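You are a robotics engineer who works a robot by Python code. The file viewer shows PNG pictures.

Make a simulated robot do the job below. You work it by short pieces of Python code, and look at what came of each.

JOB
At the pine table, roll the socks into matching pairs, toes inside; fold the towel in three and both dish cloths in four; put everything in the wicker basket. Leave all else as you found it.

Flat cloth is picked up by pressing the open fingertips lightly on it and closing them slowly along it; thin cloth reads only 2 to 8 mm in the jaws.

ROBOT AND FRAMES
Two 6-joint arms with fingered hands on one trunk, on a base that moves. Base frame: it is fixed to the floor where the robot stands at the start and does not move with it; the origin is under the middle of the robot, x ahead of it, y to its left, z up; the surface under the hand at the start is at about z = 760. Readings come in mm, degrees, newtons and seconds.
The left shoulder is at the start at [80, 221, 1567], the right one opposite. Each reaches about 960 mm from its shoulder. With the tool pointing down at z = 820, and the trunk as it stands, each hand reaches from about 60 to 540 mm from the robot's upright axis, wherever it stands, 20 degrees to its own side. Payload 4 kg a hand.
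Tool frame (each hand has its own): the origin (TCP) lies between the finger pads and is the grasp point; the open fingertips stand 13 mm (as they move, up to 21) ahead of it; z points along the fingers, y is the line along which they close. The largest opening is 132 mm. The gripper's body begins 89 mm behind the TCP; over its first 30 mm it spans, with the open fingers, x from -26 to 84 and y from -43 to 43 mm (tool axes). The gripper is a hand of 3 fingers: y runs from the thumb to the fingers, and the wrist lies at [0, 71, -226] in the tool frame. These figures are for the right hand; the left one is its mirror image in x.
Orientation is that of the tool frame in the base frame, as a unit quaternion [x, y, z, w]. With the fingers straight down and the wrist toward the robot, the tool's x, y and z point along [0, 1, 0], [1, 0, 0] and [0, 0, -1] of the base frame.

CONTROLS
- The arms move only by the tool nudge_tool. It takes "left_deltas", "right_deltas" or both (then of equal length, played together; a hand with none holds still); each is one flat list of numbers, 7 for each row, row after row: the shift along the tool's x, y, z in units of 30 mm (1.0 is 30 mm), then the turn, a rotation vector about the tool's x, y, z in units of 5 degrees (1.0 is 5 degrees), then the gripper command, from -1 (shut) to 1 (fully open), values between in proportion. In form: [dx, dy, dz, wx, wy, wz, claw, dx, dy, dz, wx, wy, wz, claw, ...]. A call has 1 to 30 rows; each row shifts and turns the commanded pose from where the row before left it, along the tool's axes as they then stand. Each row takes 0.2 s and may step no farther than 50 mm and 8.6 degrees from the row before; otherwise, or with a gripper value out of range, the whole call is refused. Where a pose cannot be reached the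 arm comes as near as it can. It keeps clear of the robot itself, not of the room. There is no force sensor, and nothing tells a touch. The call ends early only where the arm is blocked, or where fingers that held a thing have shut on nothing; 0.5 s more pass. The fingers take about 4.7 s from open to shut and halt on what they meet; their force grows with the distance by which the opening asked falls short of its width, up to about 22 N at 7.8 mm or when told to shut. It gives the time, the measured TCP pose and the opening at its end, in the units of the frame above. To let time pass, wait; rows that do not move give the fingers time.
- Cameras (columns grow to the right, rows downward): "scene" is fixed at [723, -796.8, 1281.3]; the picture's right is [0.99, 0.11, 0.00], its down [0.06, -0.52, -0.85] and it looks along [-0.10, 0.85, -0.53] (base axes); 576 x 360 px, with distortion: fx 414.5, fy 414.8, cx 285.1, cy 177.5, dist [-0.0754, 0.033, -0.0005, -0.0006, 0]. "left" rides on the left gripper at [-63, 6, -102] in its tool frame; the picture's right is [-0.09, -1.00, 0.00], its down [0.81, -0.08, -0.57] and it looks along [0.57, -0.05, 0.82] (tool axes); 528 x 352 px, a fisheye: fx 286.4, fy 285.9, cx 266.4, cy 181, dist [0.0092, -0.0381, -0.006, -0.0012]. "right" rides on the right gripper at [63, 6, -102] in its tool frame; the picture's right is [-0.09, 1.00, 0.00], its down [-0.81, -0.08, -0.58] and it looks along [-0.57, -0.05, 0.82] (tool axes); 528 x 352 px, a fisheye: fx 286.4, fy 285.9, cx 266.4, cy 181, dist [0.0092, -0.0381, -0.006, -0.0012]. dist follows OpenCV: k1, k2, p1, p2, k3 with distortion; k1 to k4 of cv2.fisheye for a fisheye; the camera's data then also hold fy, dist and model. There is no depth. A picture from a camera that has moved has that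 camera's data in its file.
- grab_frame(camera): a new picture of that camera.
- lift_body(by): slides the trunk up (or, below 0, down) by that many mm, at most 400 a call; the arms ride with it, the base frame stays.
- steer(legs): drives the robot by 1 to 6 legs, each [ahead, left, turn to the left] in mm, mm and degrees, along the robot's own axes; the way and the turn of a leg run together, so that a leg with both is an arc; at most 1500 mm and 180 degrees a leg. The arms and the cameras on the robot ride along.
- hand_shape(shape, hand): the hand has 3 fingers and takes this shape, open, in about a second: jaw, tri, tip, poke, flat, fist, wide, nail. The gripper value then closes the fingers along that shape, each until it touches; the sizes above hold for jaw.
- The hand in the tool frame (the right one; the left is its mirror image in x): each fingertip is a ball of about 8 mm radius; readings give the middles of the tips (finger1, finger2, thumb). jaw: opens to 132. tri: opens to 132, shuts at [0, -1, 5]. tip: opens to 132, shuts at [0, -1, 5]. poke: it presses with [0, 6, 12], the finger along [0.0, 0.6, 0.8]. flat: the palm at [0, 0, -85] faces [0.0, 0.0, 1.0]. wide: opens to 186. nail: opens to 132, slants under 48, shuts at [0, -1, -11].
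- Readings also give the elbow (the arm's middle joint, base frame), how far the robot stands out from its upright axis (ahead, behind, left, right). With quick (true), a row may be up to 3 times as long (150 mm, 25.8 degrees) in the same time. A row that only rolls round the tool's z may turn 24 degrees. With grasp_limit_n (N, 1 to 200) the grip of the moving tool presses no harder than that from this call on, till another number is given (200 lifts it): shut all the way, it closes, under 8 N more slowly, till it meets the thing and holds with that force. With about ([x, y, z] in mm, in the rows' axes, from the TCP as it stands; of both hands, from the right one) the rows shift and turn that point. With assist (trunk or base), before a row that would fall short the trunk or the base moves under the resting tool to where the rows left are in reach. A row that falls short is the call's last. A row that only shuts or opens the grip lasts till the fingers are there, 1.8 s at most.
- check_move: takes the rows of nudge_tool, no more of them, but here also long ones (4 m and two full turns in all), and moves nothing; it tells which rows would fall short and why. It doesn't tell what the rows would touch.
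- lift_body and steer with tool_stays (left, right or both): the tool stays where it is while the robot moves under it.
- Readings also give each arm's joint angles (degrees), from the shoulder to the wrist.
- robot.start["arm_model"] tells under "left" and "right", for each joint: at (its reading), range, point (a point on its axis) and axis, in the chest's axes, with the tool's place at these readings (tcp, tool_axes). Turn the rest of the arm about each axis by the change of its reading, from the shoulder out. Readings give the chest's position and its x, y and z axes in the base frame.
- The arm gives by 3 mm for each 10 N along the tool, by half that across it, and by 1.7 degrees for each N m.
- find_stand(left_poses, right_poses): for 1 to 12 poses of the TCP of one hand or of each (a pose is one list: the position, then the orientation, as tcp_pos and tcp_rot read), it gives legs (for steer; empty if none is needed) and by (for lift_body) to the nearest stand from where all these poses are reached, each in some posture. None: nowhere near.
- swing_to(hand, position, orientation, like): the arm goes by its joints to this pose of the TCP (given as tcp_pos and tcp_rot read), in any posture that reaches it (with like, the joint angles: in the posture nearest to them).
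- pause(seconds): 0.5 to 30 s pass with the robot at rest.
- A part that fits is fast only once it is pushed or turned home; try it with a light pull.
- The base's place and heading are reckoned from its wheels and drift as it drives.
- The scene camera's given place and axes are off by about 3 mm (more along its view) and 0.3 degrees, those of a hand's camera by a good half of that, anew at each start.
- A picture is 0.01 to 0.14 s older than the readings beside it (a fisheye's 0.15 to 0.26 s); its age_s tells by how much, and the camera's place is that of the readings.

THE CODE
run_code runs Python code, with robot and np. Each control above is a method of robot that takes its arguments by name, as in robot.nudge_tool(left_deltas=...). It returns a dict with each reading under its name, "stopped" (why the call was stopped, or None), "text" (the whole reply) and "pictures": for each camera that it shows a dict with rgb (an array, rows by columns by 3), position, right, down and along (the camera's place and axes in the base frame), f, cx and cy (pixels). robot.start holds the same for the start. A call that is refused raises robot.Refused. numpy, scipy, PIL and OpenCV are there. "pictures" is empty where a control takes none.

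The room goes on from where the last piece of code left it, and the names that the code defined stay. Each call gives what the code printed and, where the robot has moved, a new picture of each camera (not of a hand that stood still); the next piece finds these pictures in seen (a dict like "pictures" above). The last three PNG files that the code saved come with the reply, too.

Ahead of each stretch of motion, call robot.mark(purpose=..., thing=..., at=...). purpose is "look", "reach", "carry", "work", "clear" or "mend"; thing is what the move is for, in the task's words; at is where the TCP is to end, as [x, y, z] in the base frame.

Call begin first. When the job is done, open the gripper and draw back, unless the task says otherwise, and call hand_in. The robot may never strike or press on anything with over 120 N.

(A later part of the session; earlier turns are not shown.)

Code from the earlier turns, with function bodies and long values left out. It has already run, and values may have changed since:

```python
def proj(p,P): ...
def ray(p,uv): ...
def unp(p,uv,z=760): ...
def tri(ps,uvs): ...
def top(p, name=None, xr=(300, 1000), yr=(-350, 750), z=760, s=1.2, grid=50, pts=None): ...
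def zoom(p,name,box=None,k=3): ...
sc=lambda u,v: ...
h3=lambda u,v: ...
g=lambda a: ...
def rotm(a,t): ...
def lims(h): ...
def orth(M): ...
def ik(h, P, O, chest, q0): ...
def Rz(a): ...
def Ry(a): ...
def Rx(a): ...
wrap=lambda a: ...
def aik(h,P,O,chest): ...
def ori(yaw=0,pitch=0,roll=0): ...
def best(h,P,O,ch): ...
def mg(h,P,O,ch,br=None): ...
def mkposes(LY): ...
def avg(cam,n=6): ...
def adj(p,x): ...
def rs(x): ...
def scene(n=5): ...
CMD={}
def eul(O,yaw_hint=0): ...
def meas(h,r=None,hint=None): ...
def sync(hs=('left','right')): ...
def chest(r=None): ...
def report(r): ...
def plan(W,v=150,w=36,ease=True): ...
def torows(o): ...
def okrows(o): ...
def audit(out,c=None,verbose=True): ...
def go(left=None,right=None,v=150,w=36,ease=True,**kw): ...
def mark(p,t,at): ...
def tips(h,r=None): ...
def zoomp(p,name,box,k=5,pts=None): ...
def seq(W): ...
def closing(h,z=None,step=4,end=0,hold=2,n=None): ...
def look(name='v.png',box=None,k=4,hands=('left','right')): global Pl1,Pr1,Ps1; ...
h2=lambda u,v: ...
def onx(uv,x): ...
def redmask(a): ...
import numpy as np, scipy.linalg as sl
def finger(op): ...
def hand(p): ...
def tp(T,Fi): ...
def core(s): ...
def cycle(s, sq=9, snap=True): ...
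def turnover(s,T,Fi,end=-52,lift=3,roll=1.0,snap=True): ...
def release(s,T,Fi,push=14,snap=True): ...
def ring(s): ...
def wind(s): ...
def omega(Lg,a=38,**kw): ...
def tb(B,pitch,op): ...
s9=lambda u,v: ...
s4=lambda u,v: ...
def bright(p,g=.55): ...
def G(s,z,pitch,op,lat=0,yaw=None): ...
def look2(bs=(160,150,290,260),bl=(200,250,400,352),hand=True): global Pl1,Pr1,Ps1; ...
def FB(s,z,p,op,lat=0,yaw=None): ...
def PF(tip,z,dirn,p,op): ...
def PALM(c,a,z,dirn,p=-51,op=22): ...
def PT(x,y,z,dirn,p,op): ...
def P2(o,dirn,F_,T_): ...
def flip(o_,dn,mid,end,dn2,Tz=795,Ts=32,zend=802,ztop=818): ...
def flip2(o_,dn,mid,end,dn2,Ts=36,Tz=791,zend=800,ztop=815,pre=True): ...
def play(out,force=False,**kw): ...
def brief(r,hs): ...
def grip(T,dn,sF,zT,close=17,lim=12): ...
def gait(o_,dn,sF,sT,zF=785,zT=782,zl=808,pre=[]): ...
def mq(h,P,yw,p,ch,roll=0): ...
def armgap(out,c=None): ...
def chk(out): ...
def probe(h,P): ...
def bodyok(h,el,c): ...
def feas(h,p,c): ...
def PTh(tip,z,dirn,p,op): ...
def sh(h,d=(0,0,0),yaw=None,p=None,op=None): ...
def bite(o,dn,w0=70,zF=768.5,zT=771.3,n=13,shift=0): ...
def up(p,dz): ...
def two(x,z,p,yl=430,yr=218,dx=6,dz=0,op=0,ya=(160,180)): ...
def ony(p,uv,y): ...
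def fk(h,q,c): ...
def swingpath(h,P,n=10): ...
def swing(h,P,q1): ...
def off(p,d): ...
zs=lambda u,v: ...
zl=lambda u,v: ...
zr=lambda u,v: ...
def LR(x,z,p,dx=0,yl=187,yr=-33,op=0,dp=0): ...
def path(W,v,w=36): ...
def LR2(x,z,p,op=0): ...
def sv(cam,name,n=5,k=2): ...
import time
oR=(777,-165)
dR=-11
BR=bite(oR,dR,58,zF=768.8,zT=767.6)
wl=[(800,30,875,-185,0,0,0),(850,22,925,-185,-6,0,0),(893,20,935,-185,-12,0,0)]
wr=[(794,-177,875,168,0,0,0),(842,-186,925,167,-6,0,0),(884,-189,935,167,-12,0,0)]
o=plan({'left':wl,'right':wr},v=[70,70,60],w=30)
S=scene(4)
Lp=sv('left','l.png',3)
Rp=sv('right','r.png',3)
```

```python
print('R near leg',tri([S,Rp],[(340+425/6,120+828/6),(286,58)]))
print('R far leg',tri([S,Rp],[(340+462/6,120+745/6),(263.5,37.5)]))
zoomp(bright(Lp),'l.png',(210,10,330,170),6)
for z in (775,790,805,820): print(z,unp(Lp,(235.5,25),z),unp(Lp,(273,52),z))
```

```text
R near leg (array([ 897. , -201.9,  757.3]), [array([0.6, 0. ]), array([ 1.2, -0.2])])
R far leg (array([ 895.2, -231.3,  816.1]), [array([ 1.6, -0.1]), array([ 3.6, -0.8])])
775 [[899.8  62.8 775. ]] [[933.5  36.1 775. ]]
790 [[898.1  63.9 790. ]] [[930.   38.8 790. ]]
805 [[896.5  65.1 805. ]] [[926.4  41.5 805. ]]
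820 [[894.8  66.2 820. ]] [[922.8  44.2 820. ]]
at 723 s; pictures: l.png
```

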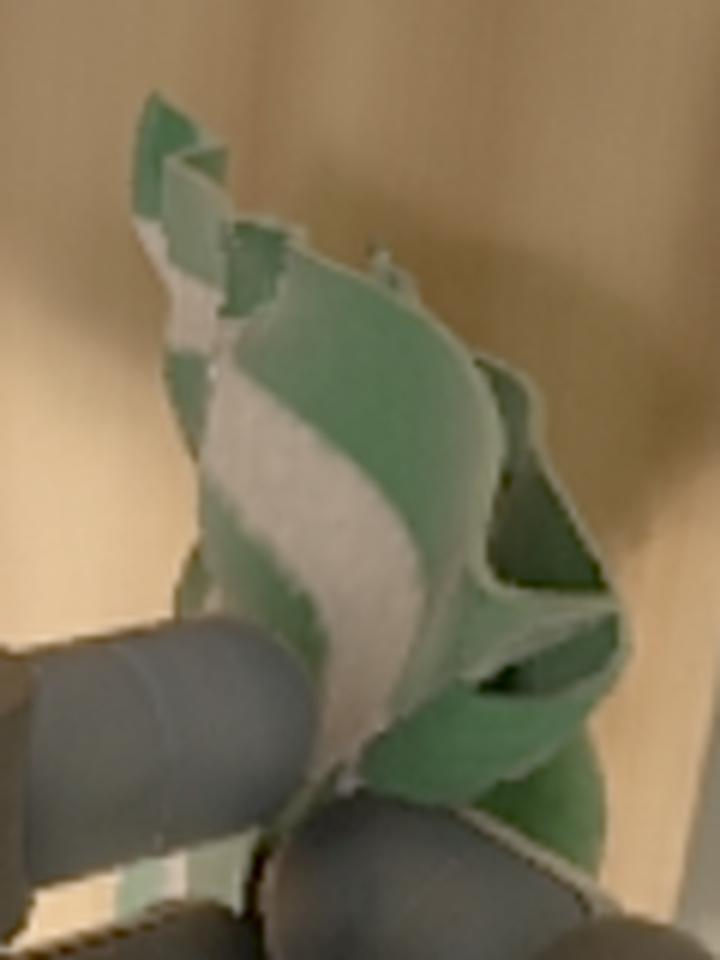

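```python
P=[unp(Lp,(235.5,25),z)[0] for z in (770,785,800,815)]+[unp(Lp,(273,52),z)[0] for z in (770,785,800,815)]
zoomp(bright(Rp),'r.png',(280,220,380,350),7,pts=P)
zoomp(bright(S),'a.png',(385,150,435,270),8,pts=P)
print(np.round([proj(Rp,p) for p in P],1).reshape(-1,2))
zoomp(bright(Rp),'b.png',(220,20,330,130),8)
```

```text
[[335.2 253. ]
 [336.  261.7]
 [336.9 270.8]
 [337.7 280.3]
 [307.3 242.3]
 [309.1 251.7]
 [311.1 261.5]
 [313.  271.7]]
at 723 s; pictures: r.png, a.png, b.png
```

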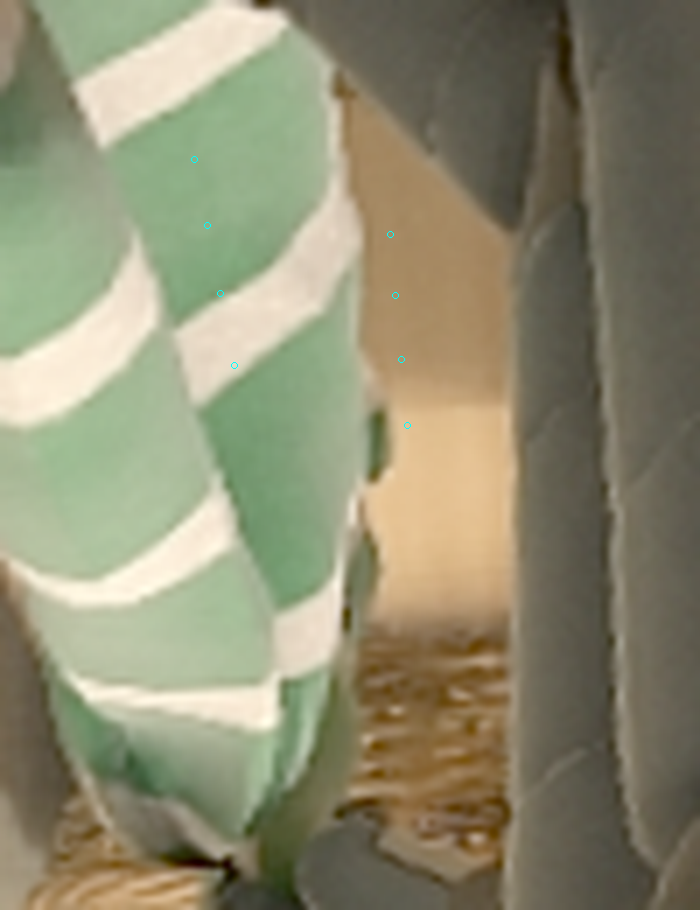

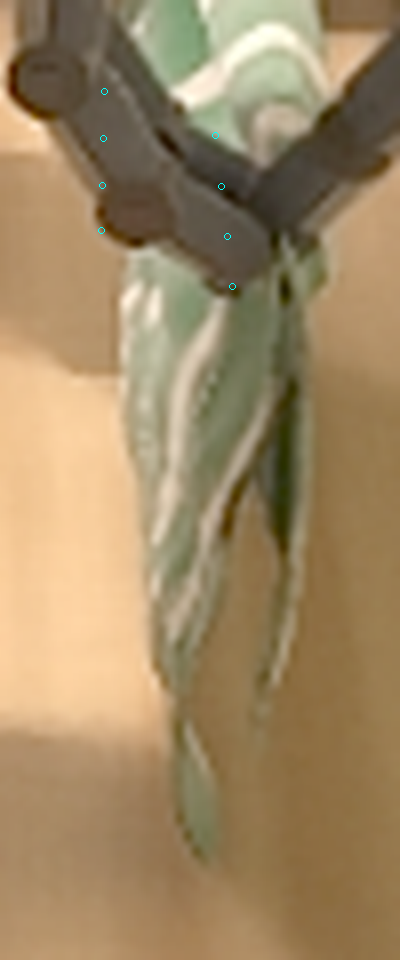

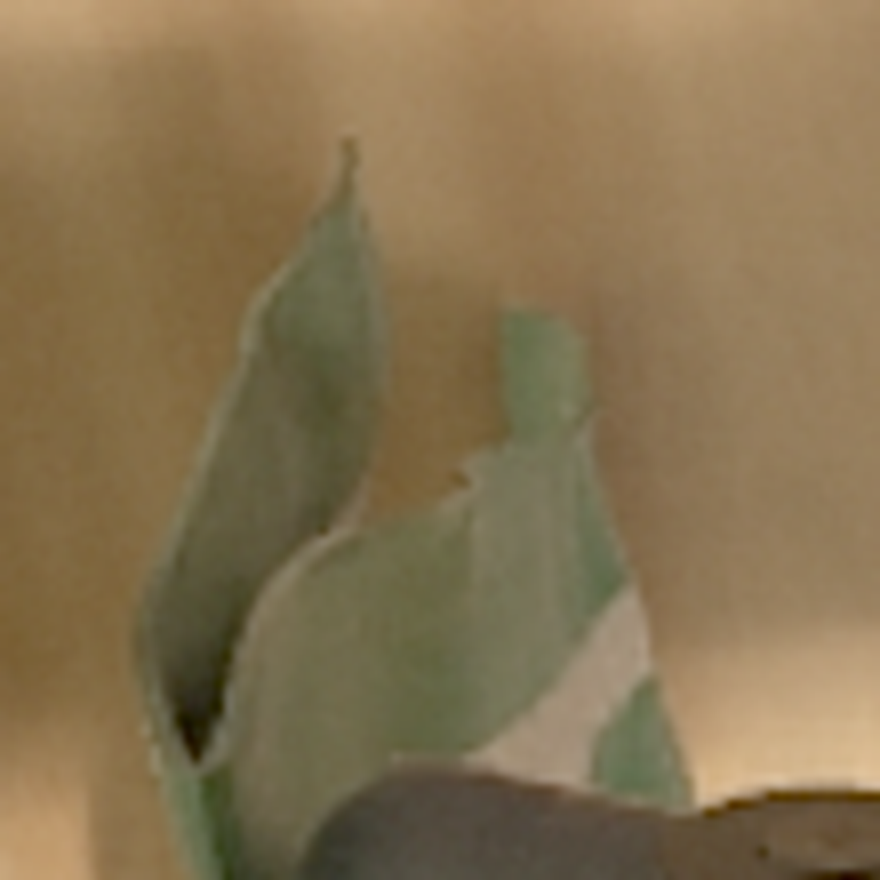

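```python
wl=[(878,20,903,-185,-16,0,0),(812,21,835,-185,-23,0,0),(768,22,795,-185,-26,0,0),(748,22,785,-185,-26,0,0)]
wr=[(862,-189,912,167,-16,0,0),(796,-188,842,167,-23,0,0),(752,-187,797,167,-26,0,0),(732,-187,785,167,-26,0,0)]
o=plan({'left':wl,'right':wr},v=[70,80,70,50],w=30)
print(armgap(o))
mark('work','green dish cloth',wr[-1][:3])
play(o)
S=scene(4); zoomp(bright(S),'a.png',(280,160,440,280),6)
Lp=sv('left','l.png',3); Rp=sv('right','r.png',3)
```

```text
187
left rows 17 min margin 25.9 at 0 max joint step 4.8 end q [-46.   1.  71. -74. -38. -90.]
right rows 17 min margin 6.1 at 0 max joint step 7.4 end q [   1.  -18.   89.  -66.  -13. -109.]
t 727.3 left [ 748.    22.1  784.7 -185.   -25.8   -0.2] err [-0.   0.1 -0.3  0.   0.2 -0.2] open 8.3
t 727.3 right [ 732.3 -186.7  784.8  167.1  -25.7   -0.4] err [ 0.3  0.3 -0.2  0.1  0.3 -0.4] open 4.7
at 727 s; pictures: scene, right, left, a.png, l.png, r.png
```

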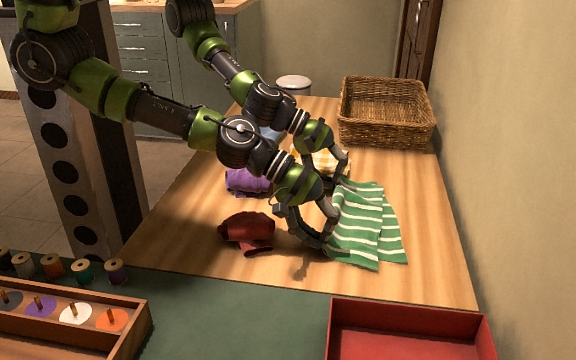

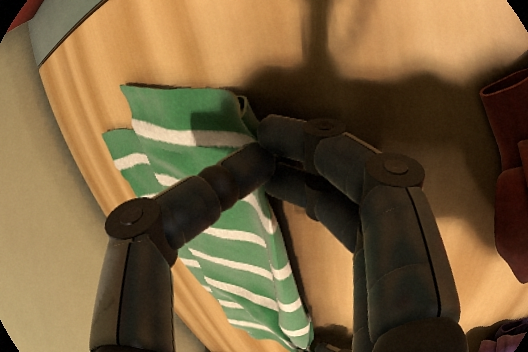

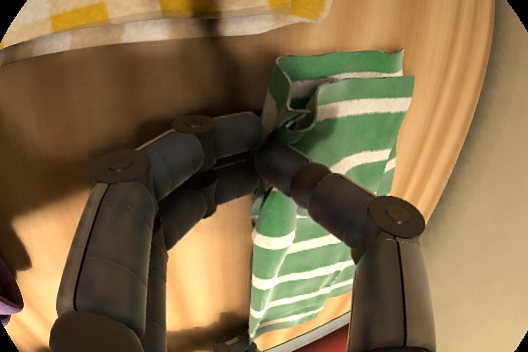

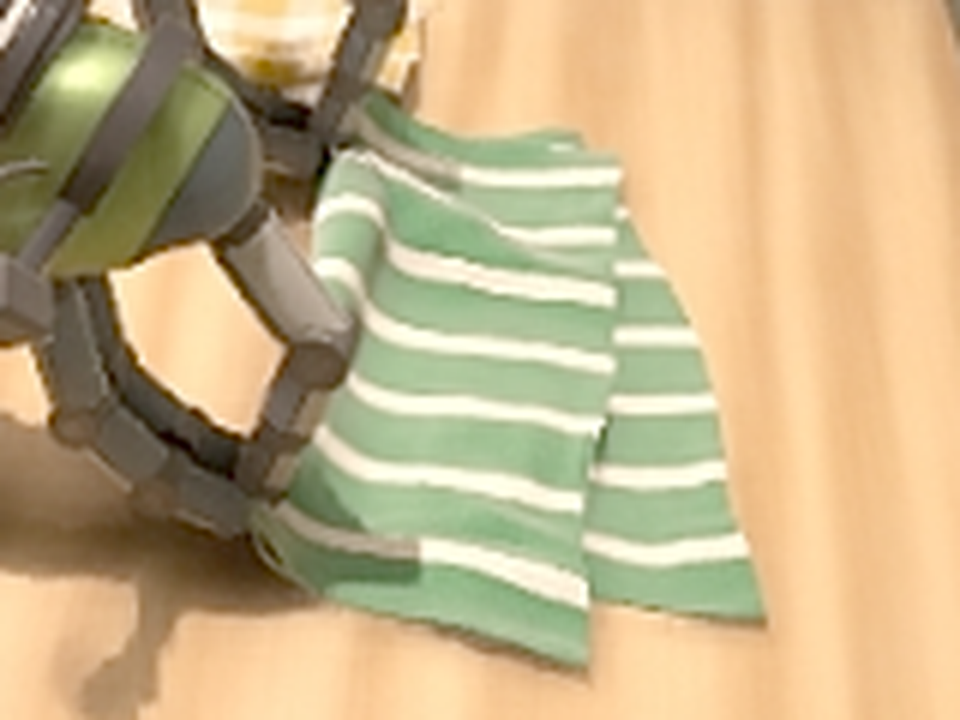

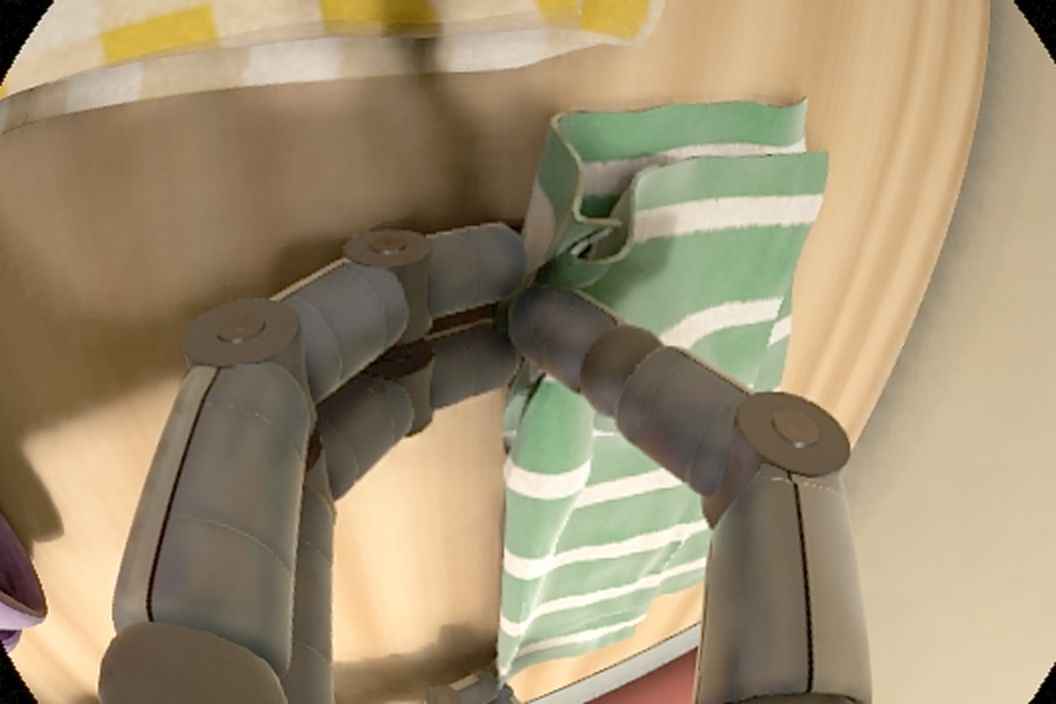

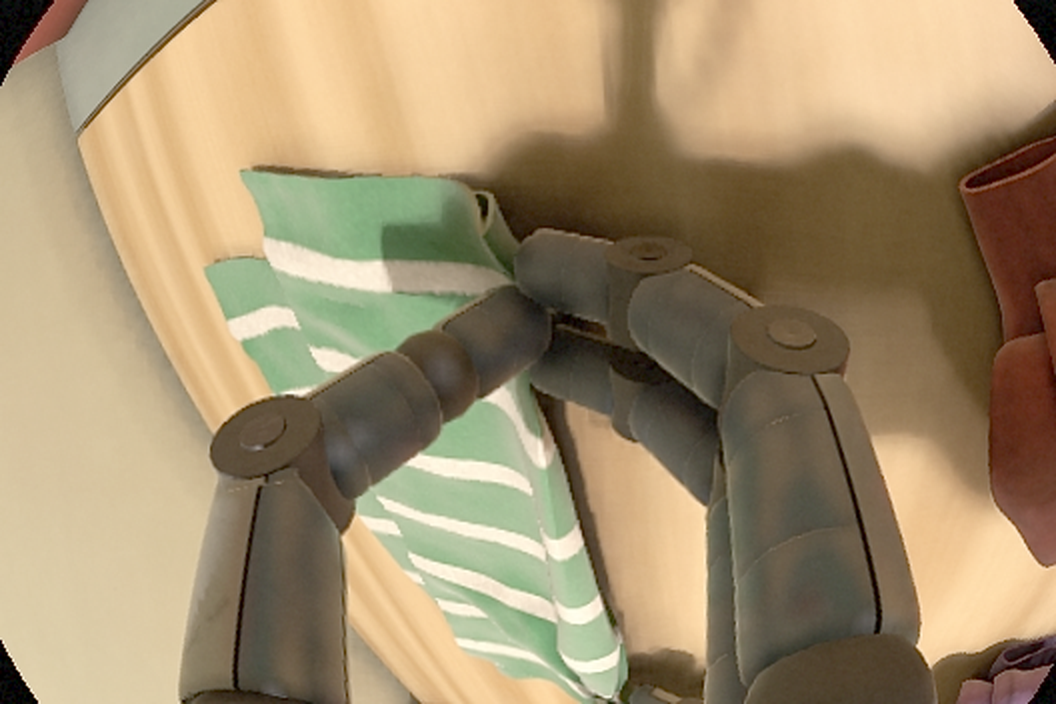

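```python
print(unp(S,(280+587/6,160+668/6),763),unp(Rp,(120.5,85),763),unp(Rp,(102.5,133),762),unp(S,(280+767/6,160+620/6),762))
print(unp(Lp,(414,76),764),unp(Lp,(402.5,49),763))
W=[PF((716,-185),779,-13,-24,20),PF((712,-185),800,-13,-14,24),(770,-205,830,162,5,0,24),PTh((832,-228),805,-22,14,24)]
o=plan({'right':W},[40,70,110,90],36)
chk(o)
mark('mend','green dish cloth',W[-1][:3])
play(o)
Rp=avg('right',4);S=scene(4)
top(bright(Rp),'r.png',(680,940),(-280,-100),z=763,s=3.8,grid=20)
zoomp(bright(S),'a.png',(280,160,440,280),6)
```

```text
[[ 830.3 -249.2  763. ]] [[ 836.4 -240.5  763. ]] [[ 893.3 -211.8  762. ]] [[ 886.7 -222.2  762. ]]
[[864.6  47.4 764. ]] [[848.6  65.1 763. ]]
right rows 12 min margin 6.5 at 8 max joint step 19.5 end q [   9.   14.   70.   -7.  -59. -164.]
gap 187
every row is in reach
right fingertips at the last pose, as now bent (base frame): [[803.0, -230.0, 812.0], [811.0, -207.0, 813.0], [818.0, -223.0, 813.0]]
right rows 12 min margin 6.5 at 8 max joint step 19.5 end q [   9.   14.   70.   -7.  -59. -164.]
t 730.2 right [ 813.6 -221.   813.9  157.9   14.2   -0.3] err [-0.4 -0.3 -0.1 -0.1  0.2 -0.3] open 24.2
at 730 s; pictures: scene, right, r.png, a.png
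```

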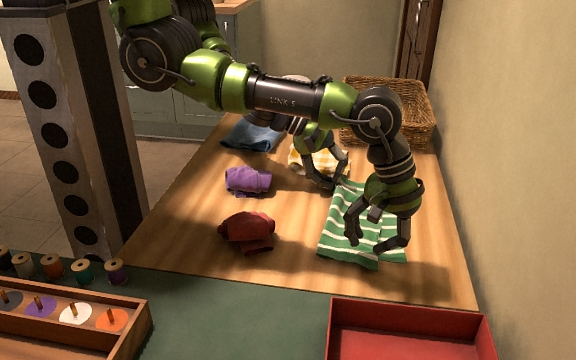

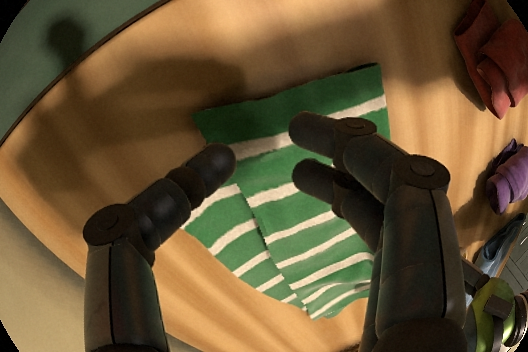

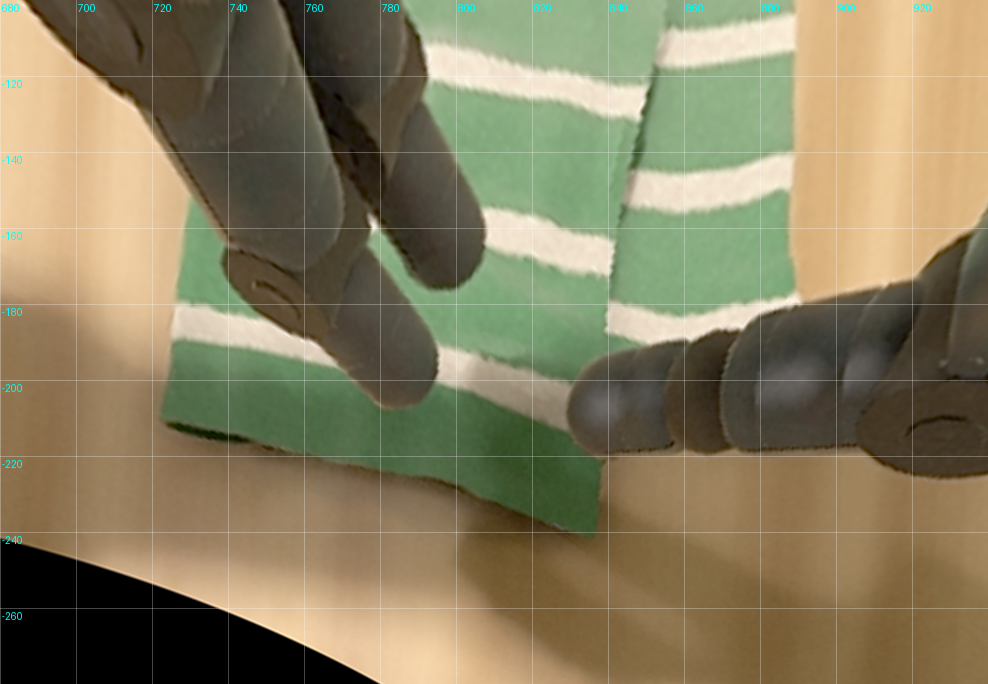

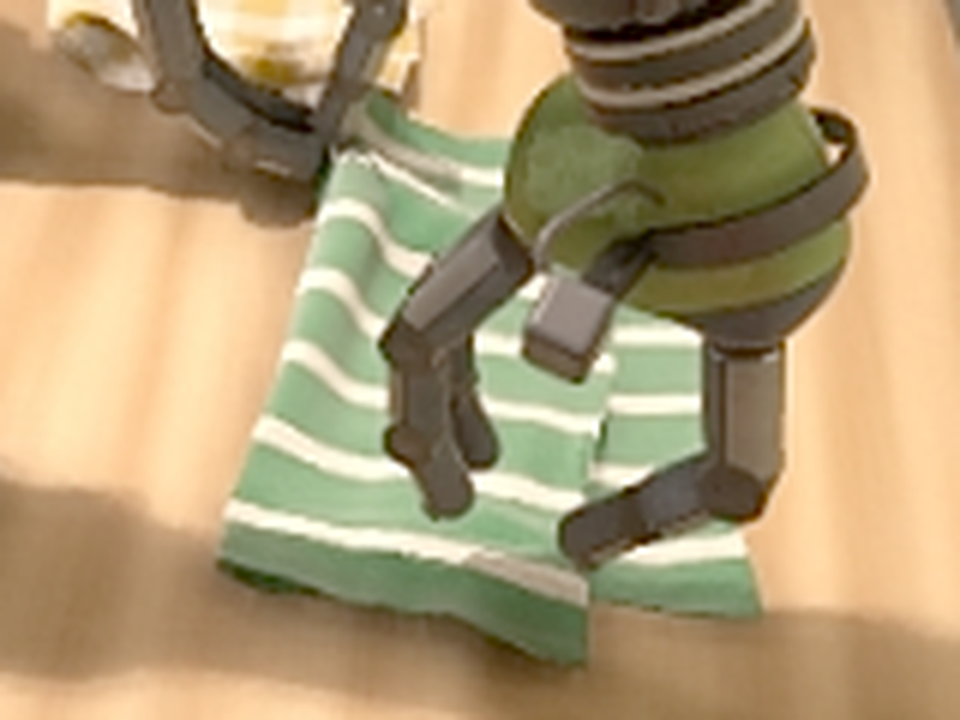

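```python
W=[PTh((828,-230),777,-22,12,24),PTh((828,-230),769.2,-22,12,24),PTh((855,-224),769.2,-21,12,24),PTh((881,-214),769.4,-20,12,24)]
o=plan({'right':W},[70,25,35,35],36)
play(o)
print(tips('right'))
Rp=avg('right',4);S=scene(4)
top(bright(Rp),'r.png',(680,940),(-280,-100),z=763,s=3.8,grid=20)
zoomp(bright(S),'a.png',(280,160,440,280),6)
```

```text
right rows 13 min margin 8.0 at 0 max joint step 3.3 end q [   6.   24.   50.   -9.  -47. -161.]
t 733.3 right [ 862.9 -207.1  779.8  160.    11.9   -0.2] err [ 0.4  0.2  2.1 -0.  -0.1 -0.2] open 24.7
[[ 840.2 -211.7  778.8]
 [ 847.6 -188.8  778.8]
 [ 881.7 -214.1  771.4]]
at 733 s; pictures: scene, right, r.png, a.png
```

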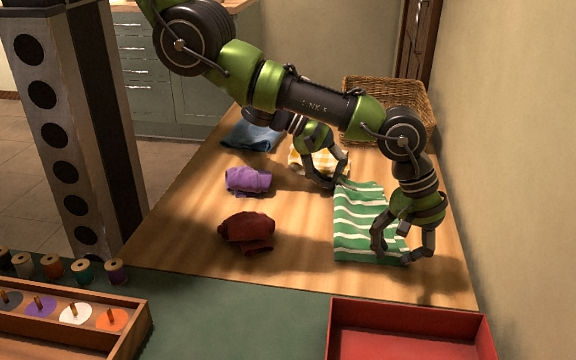

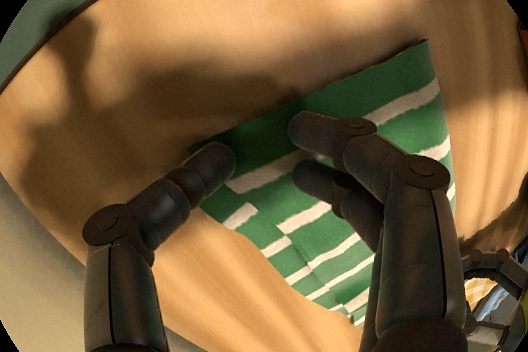

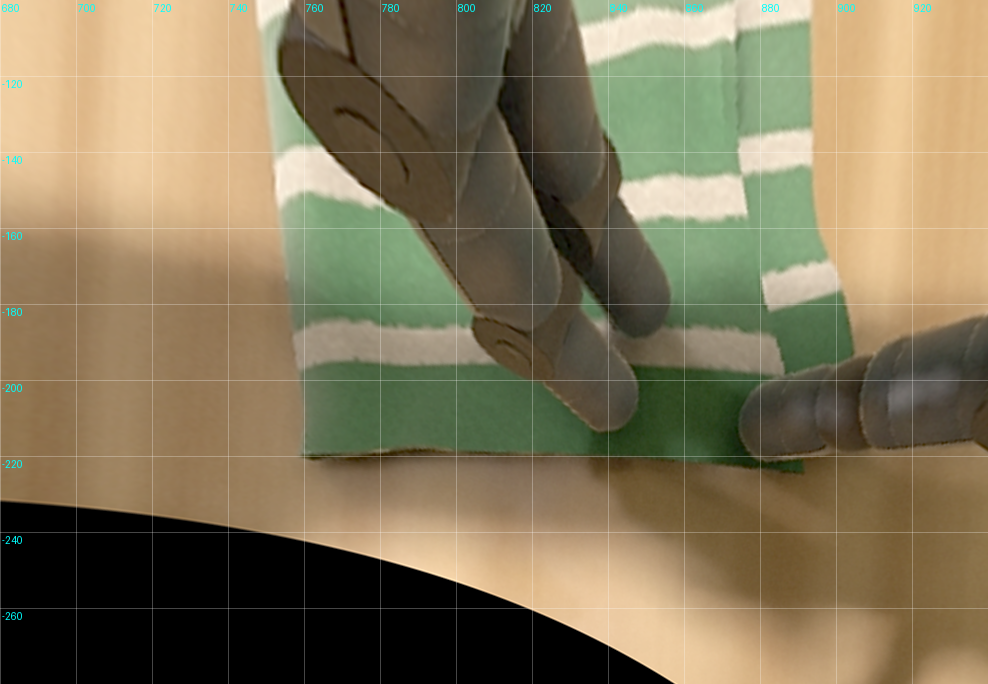

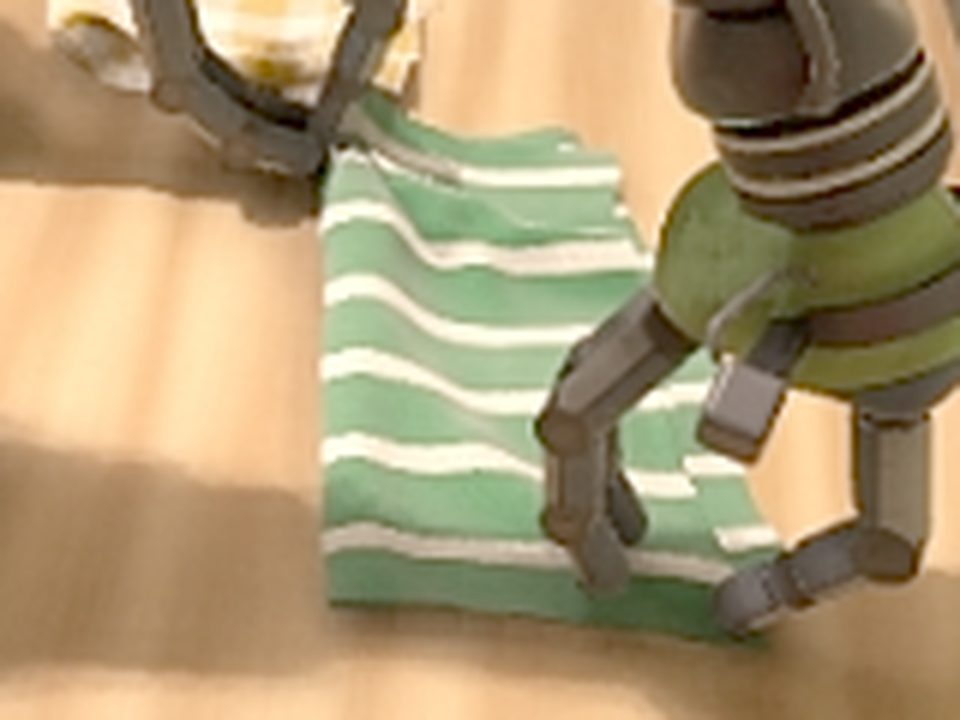

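```python
W=[PTh((897,-210),769.4,-19,12,24),PTh((896,-209),790,-19,12,26),(850,-150,860,135,10,0,45)]
o=plan({'right':W},[35,60,130],36)
play(o)
W=[PF((734,22),777,-365,-24,20),PF((712,23),779,-365,-12,22),PF((690,24),783,-365,2,22),(715,35,850,-185,0,0,30)]
print(np.round(W,1))
o=plan({'left':W},[40,50,50,120],36); chk(o)
```

```text
right rows 11 min margin 9.9 at 6 max joint step 10.1 end q [  -2.   17.   74.  -23.  -71. -129.]
t 736.1 right [ 850.4 -150.2  861.1  135.1   10.    -0.4] err [ 0.4 -0.2  1.1  0.1  0.  -0.4] open 44.2
[[ 748.4   20.7  788.7 -185.   -24.     0.    20. ]
 [ 729.5   21.5  787.6 -185.   -12.     0.    22. ]
 [ 709.1   22.3  787.1 -185.     2.     0.    22. ]
 [ 715.    35.   850.  -185.     0.     0.    30. ]]
left rows 12 min margin 32.7 at 12 max joint step 13.5 end q [ -40.    2.   90.  -25.  -60. -139.]
gap 182
every row is in reach
left fingertips at the last pose, as now bent (base frame): [[708.0, 47.0, 847.0], [707.0, 23.0, 847.0], [721.0, 34.0, 849.0]]
at 736 s; pictures: scene, right
```

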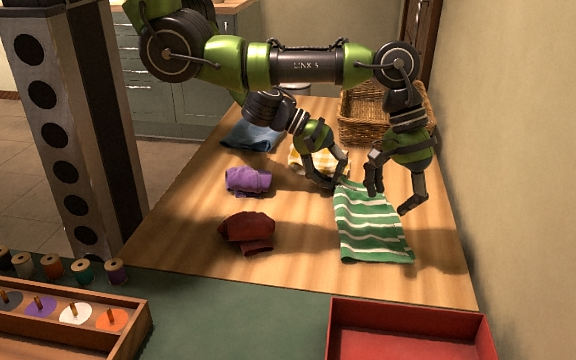

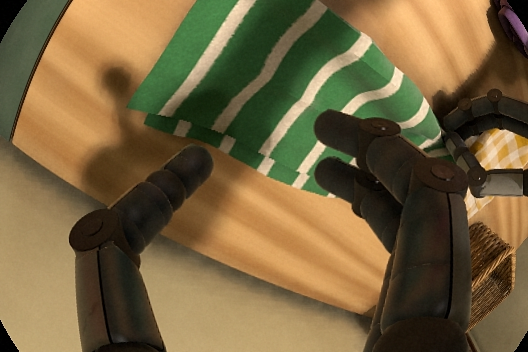

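```python
mark('clear','green dish cloth',W[0][:3])
go(left=[PF((728,22),777,-365,-22,26)],v=40)
Lp=sv('left','l.png',3);S=scene(4);zoomp(bright(S),'a.png',(280,160,440,280),6)
```

```text
left rows 6 min margin 58.9 at 0 max joint step 2.0 end q [ -45.    1.   73.  -65.  -39. -100.]
t 737.7 left [ 745.3   20.4  789.1 -185.1  -22.    -0.2] err [-0.3 -0.1 -0.2 -0.1 -0.  -0.2] open 23.9
at 738 s; pictures: scene, left, l.png, a.png
```

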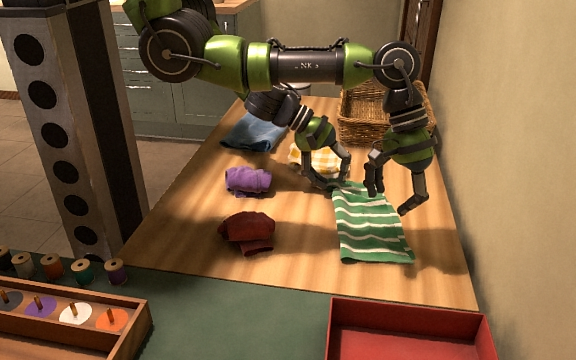

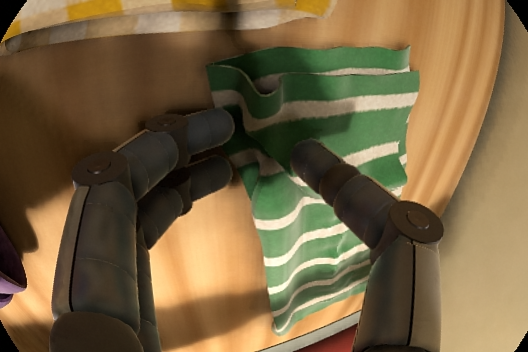

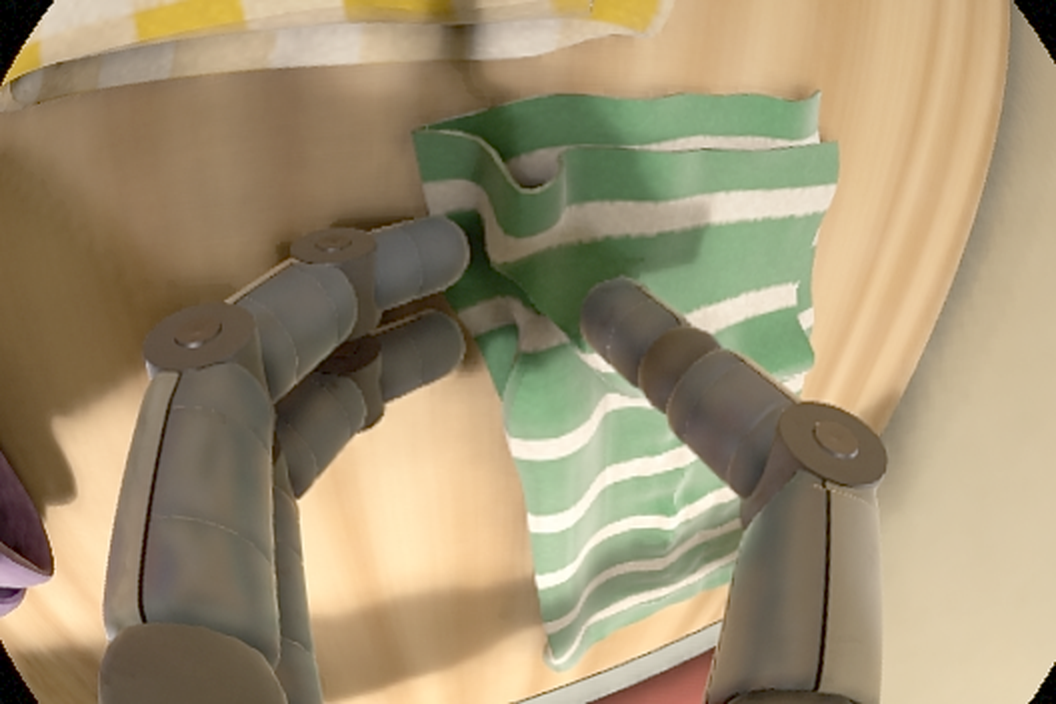

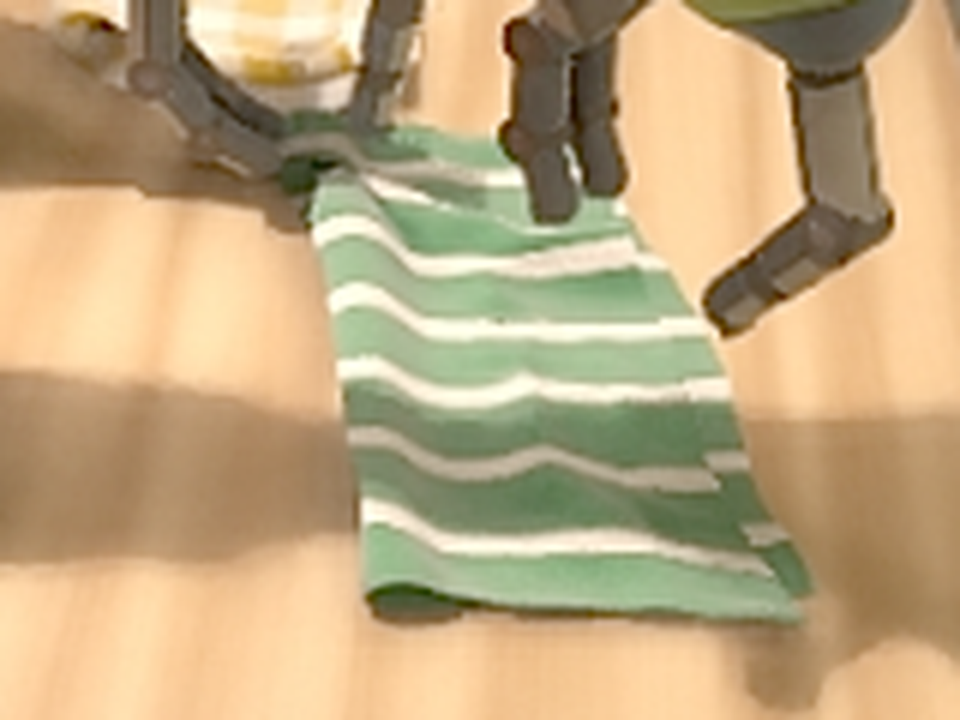

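```python
W=[PTh((768,24),779,-365,0,26),PTh((745,27),777,-365,6,26),PTh((718,30),777,-365,8,26),(700,50,830,-183,3,0,30),(690,130,885,-178,0,0,36)]
o=plan({'left':W},[50,50,50,110,140],36); 
mark('work','green dish cloth',W[2][:3])
play(o)
c=chest()
for yaw in (95,100,105):
  for z,p in ((775,0),(840,5),(930,10),(930,20)): print(yaw,z,p,feas('right',(820,-75,z,yaw,p,0,40),c))
S=scene(5);Rp=avg('right',4);Lp=avg('left',4)
top(bright(S),'a.png',(660,980),(-260,100),z=763,s=2.6,grid=20)
top(bright(Rp),'r.png',(660,980),(-260,100),z=763,s=2.6,grid=20)
top(bright(Lp),'l.png',(660,980),(-260,100),z=763,s=2.6,grid=20)
```

```text
left rows 15 min margin 27.8 at 15 max joint step 14.5 end q [ -31.   -8.  107.  -22.  -65. -144.]
t 741.4 left [ 690.   129.6  885.1 -178.4   -0.1   -0.2] err [ 0.  -0.4  0.1 -0.4 -0.1 -0.2] open 33.5
95 775 0 (32, 170)
95 840 5 (22, 184)
95 930 10 (10, 191)
95 930 20 (12, 204)
100 775 0 (34, 172)
100 840 5 (25, 185)
100 930 10 (13, 192)
100 930 20 (14, 204)
105 775 0 (36, 174)
105 840 5 (27, 186)
105 930 10 (15, 192)
105 930 20 (15, 204)
at 741 s; pictures: scene, left, a.png, r.png, l.png
```

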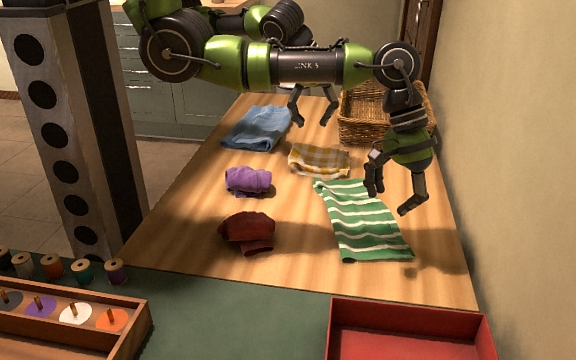

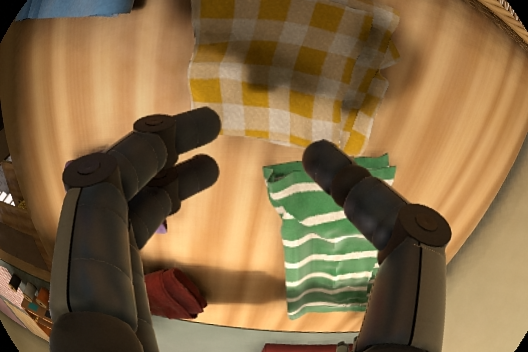

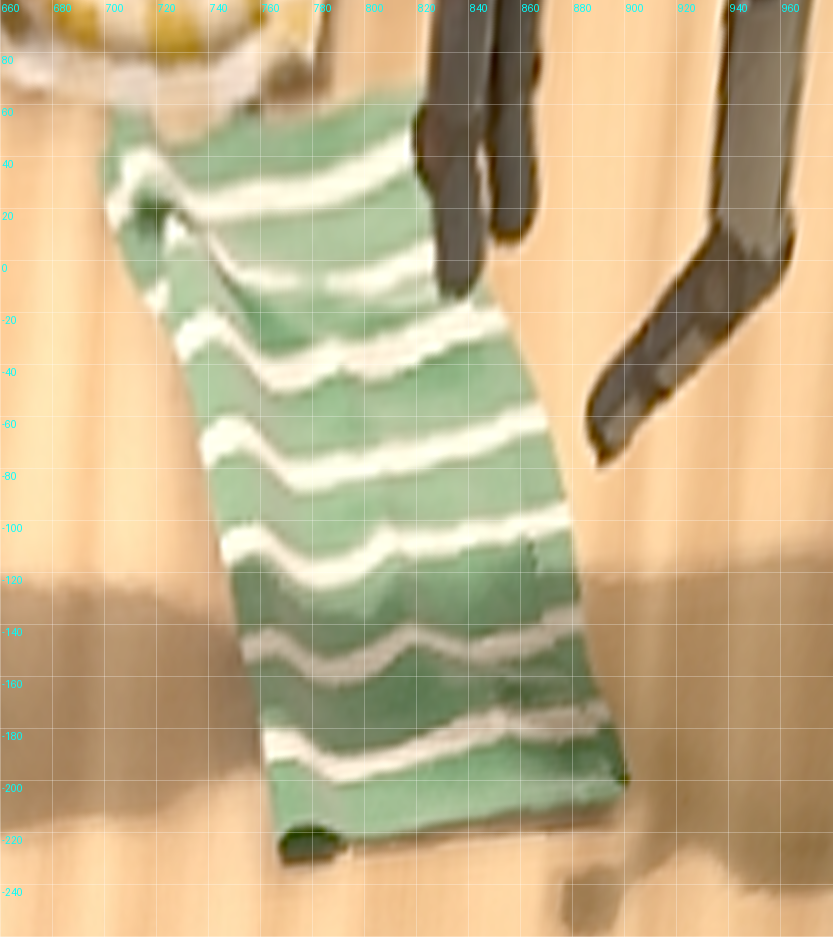

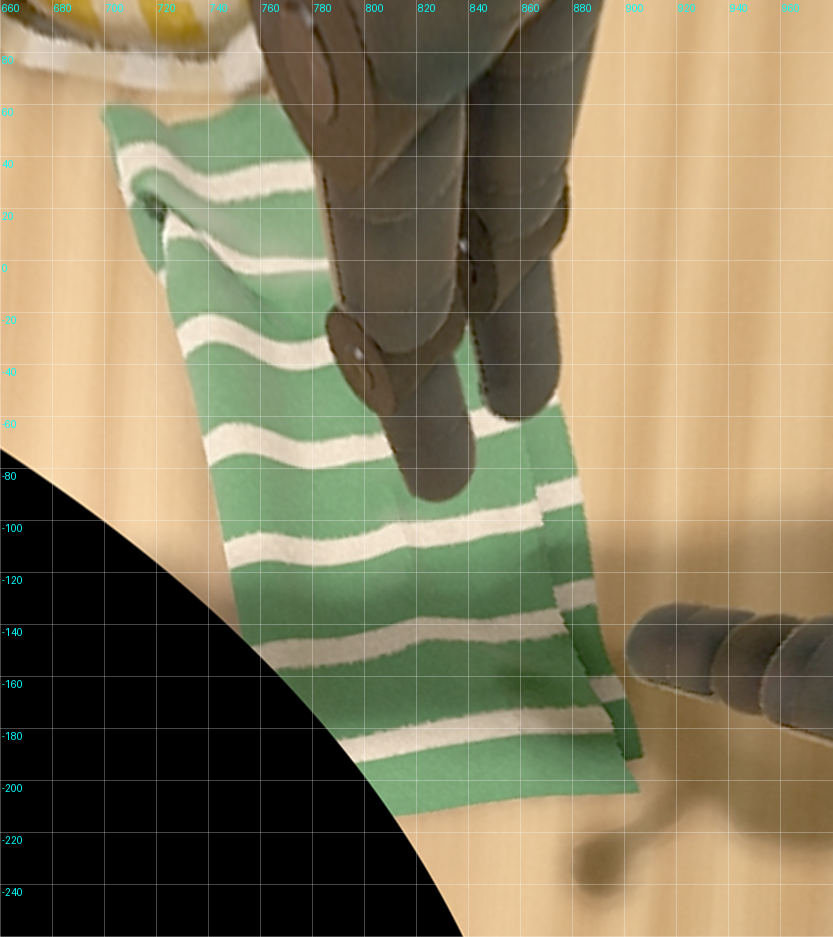

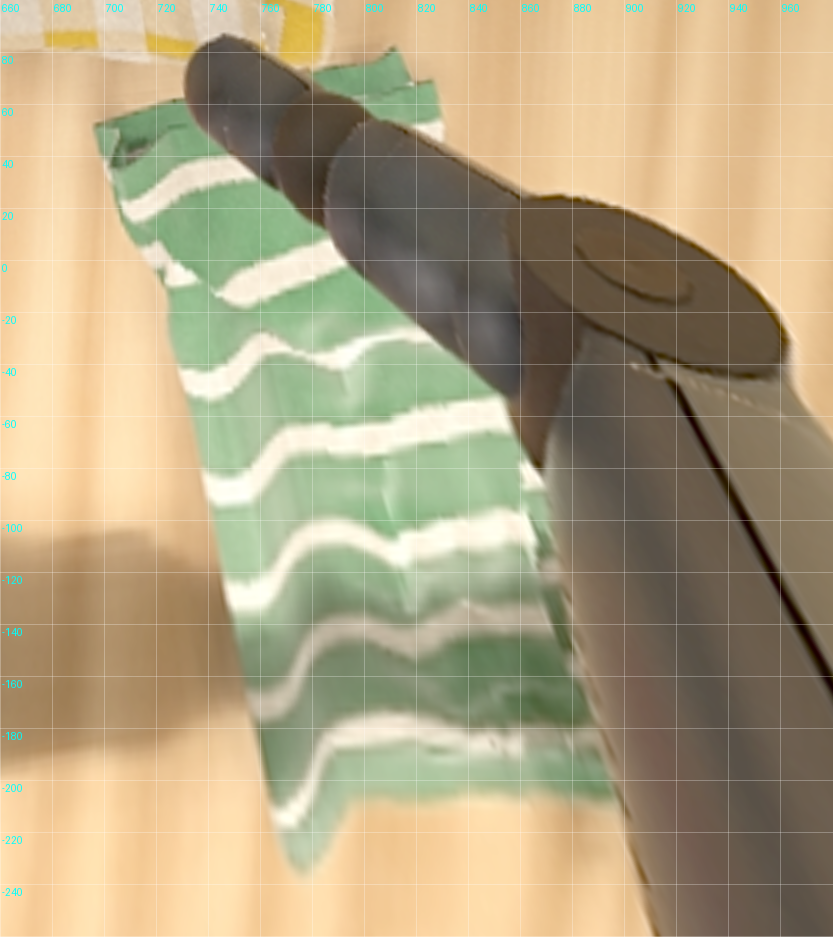

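```python
oR=(801,-71); dR=-75
BR=bite(oR,dR,72,zF=769.6,zT=768.4,n=15)
o=plan({'right':[up(BR[0],40),up(BR[0],9),BR[0]]},v=[120,80,25])
print(armgap(o))
mark('reach','green dish cloth',BR[0][:3])
play(o)
print(tips('right'))
mark('work','green dish cloth',BR[-1][:3])
play(seq({'right':BR[1:]+[BR[-1]]*2}))
Rp=sv('right','r0.png',3)
go(right=[up(BR[-1],45)],v=60)
Rp=sv('right','r.png',3);S=scene(4);zoomp(bright(S),'a.png',(280,160,440,280),6)
```

```text
171
right rows 12 min margin 28.4 at 6 max joint step 11.6 end q [-17.  17.  58. -40. -80. -78.]
t 744.0 right [801.5 -70.7 776.2 105.1   1.1  -0.2] err [ 0.5  0.4  2.4  0.1  0.2 -0.2] open 55.4
[[ 780.8  -39.   771.5]
 [ 803.2  -32.9  772.3]
 [ 811.4 -107.1  772. ]]
right rows 17 min margin 35.0 at 0 max joint step 0.2 end q [-17.  17.  59. -39. -80. -79.]
t 748.7 right [801.6 -71.5 775.2 105.1   2.6  -0.2] err [ 0.6 -0.3  1.4  0.1  0.3 -0.2] open 6.5
right rows 5 min margin 28.5 at 5 max joint step 3.0 end q [-17.  14.  70. -38. -87. -85.]
t 750.1 right [800.7 -71.9 819.4 105.1   2.6  -0.2] err [-0.3 -0.7  0.6  0.1  0.3 -0.2] open 5.7
at 750 s; pictures: scene, right, r0.png, r.png, a.png
```

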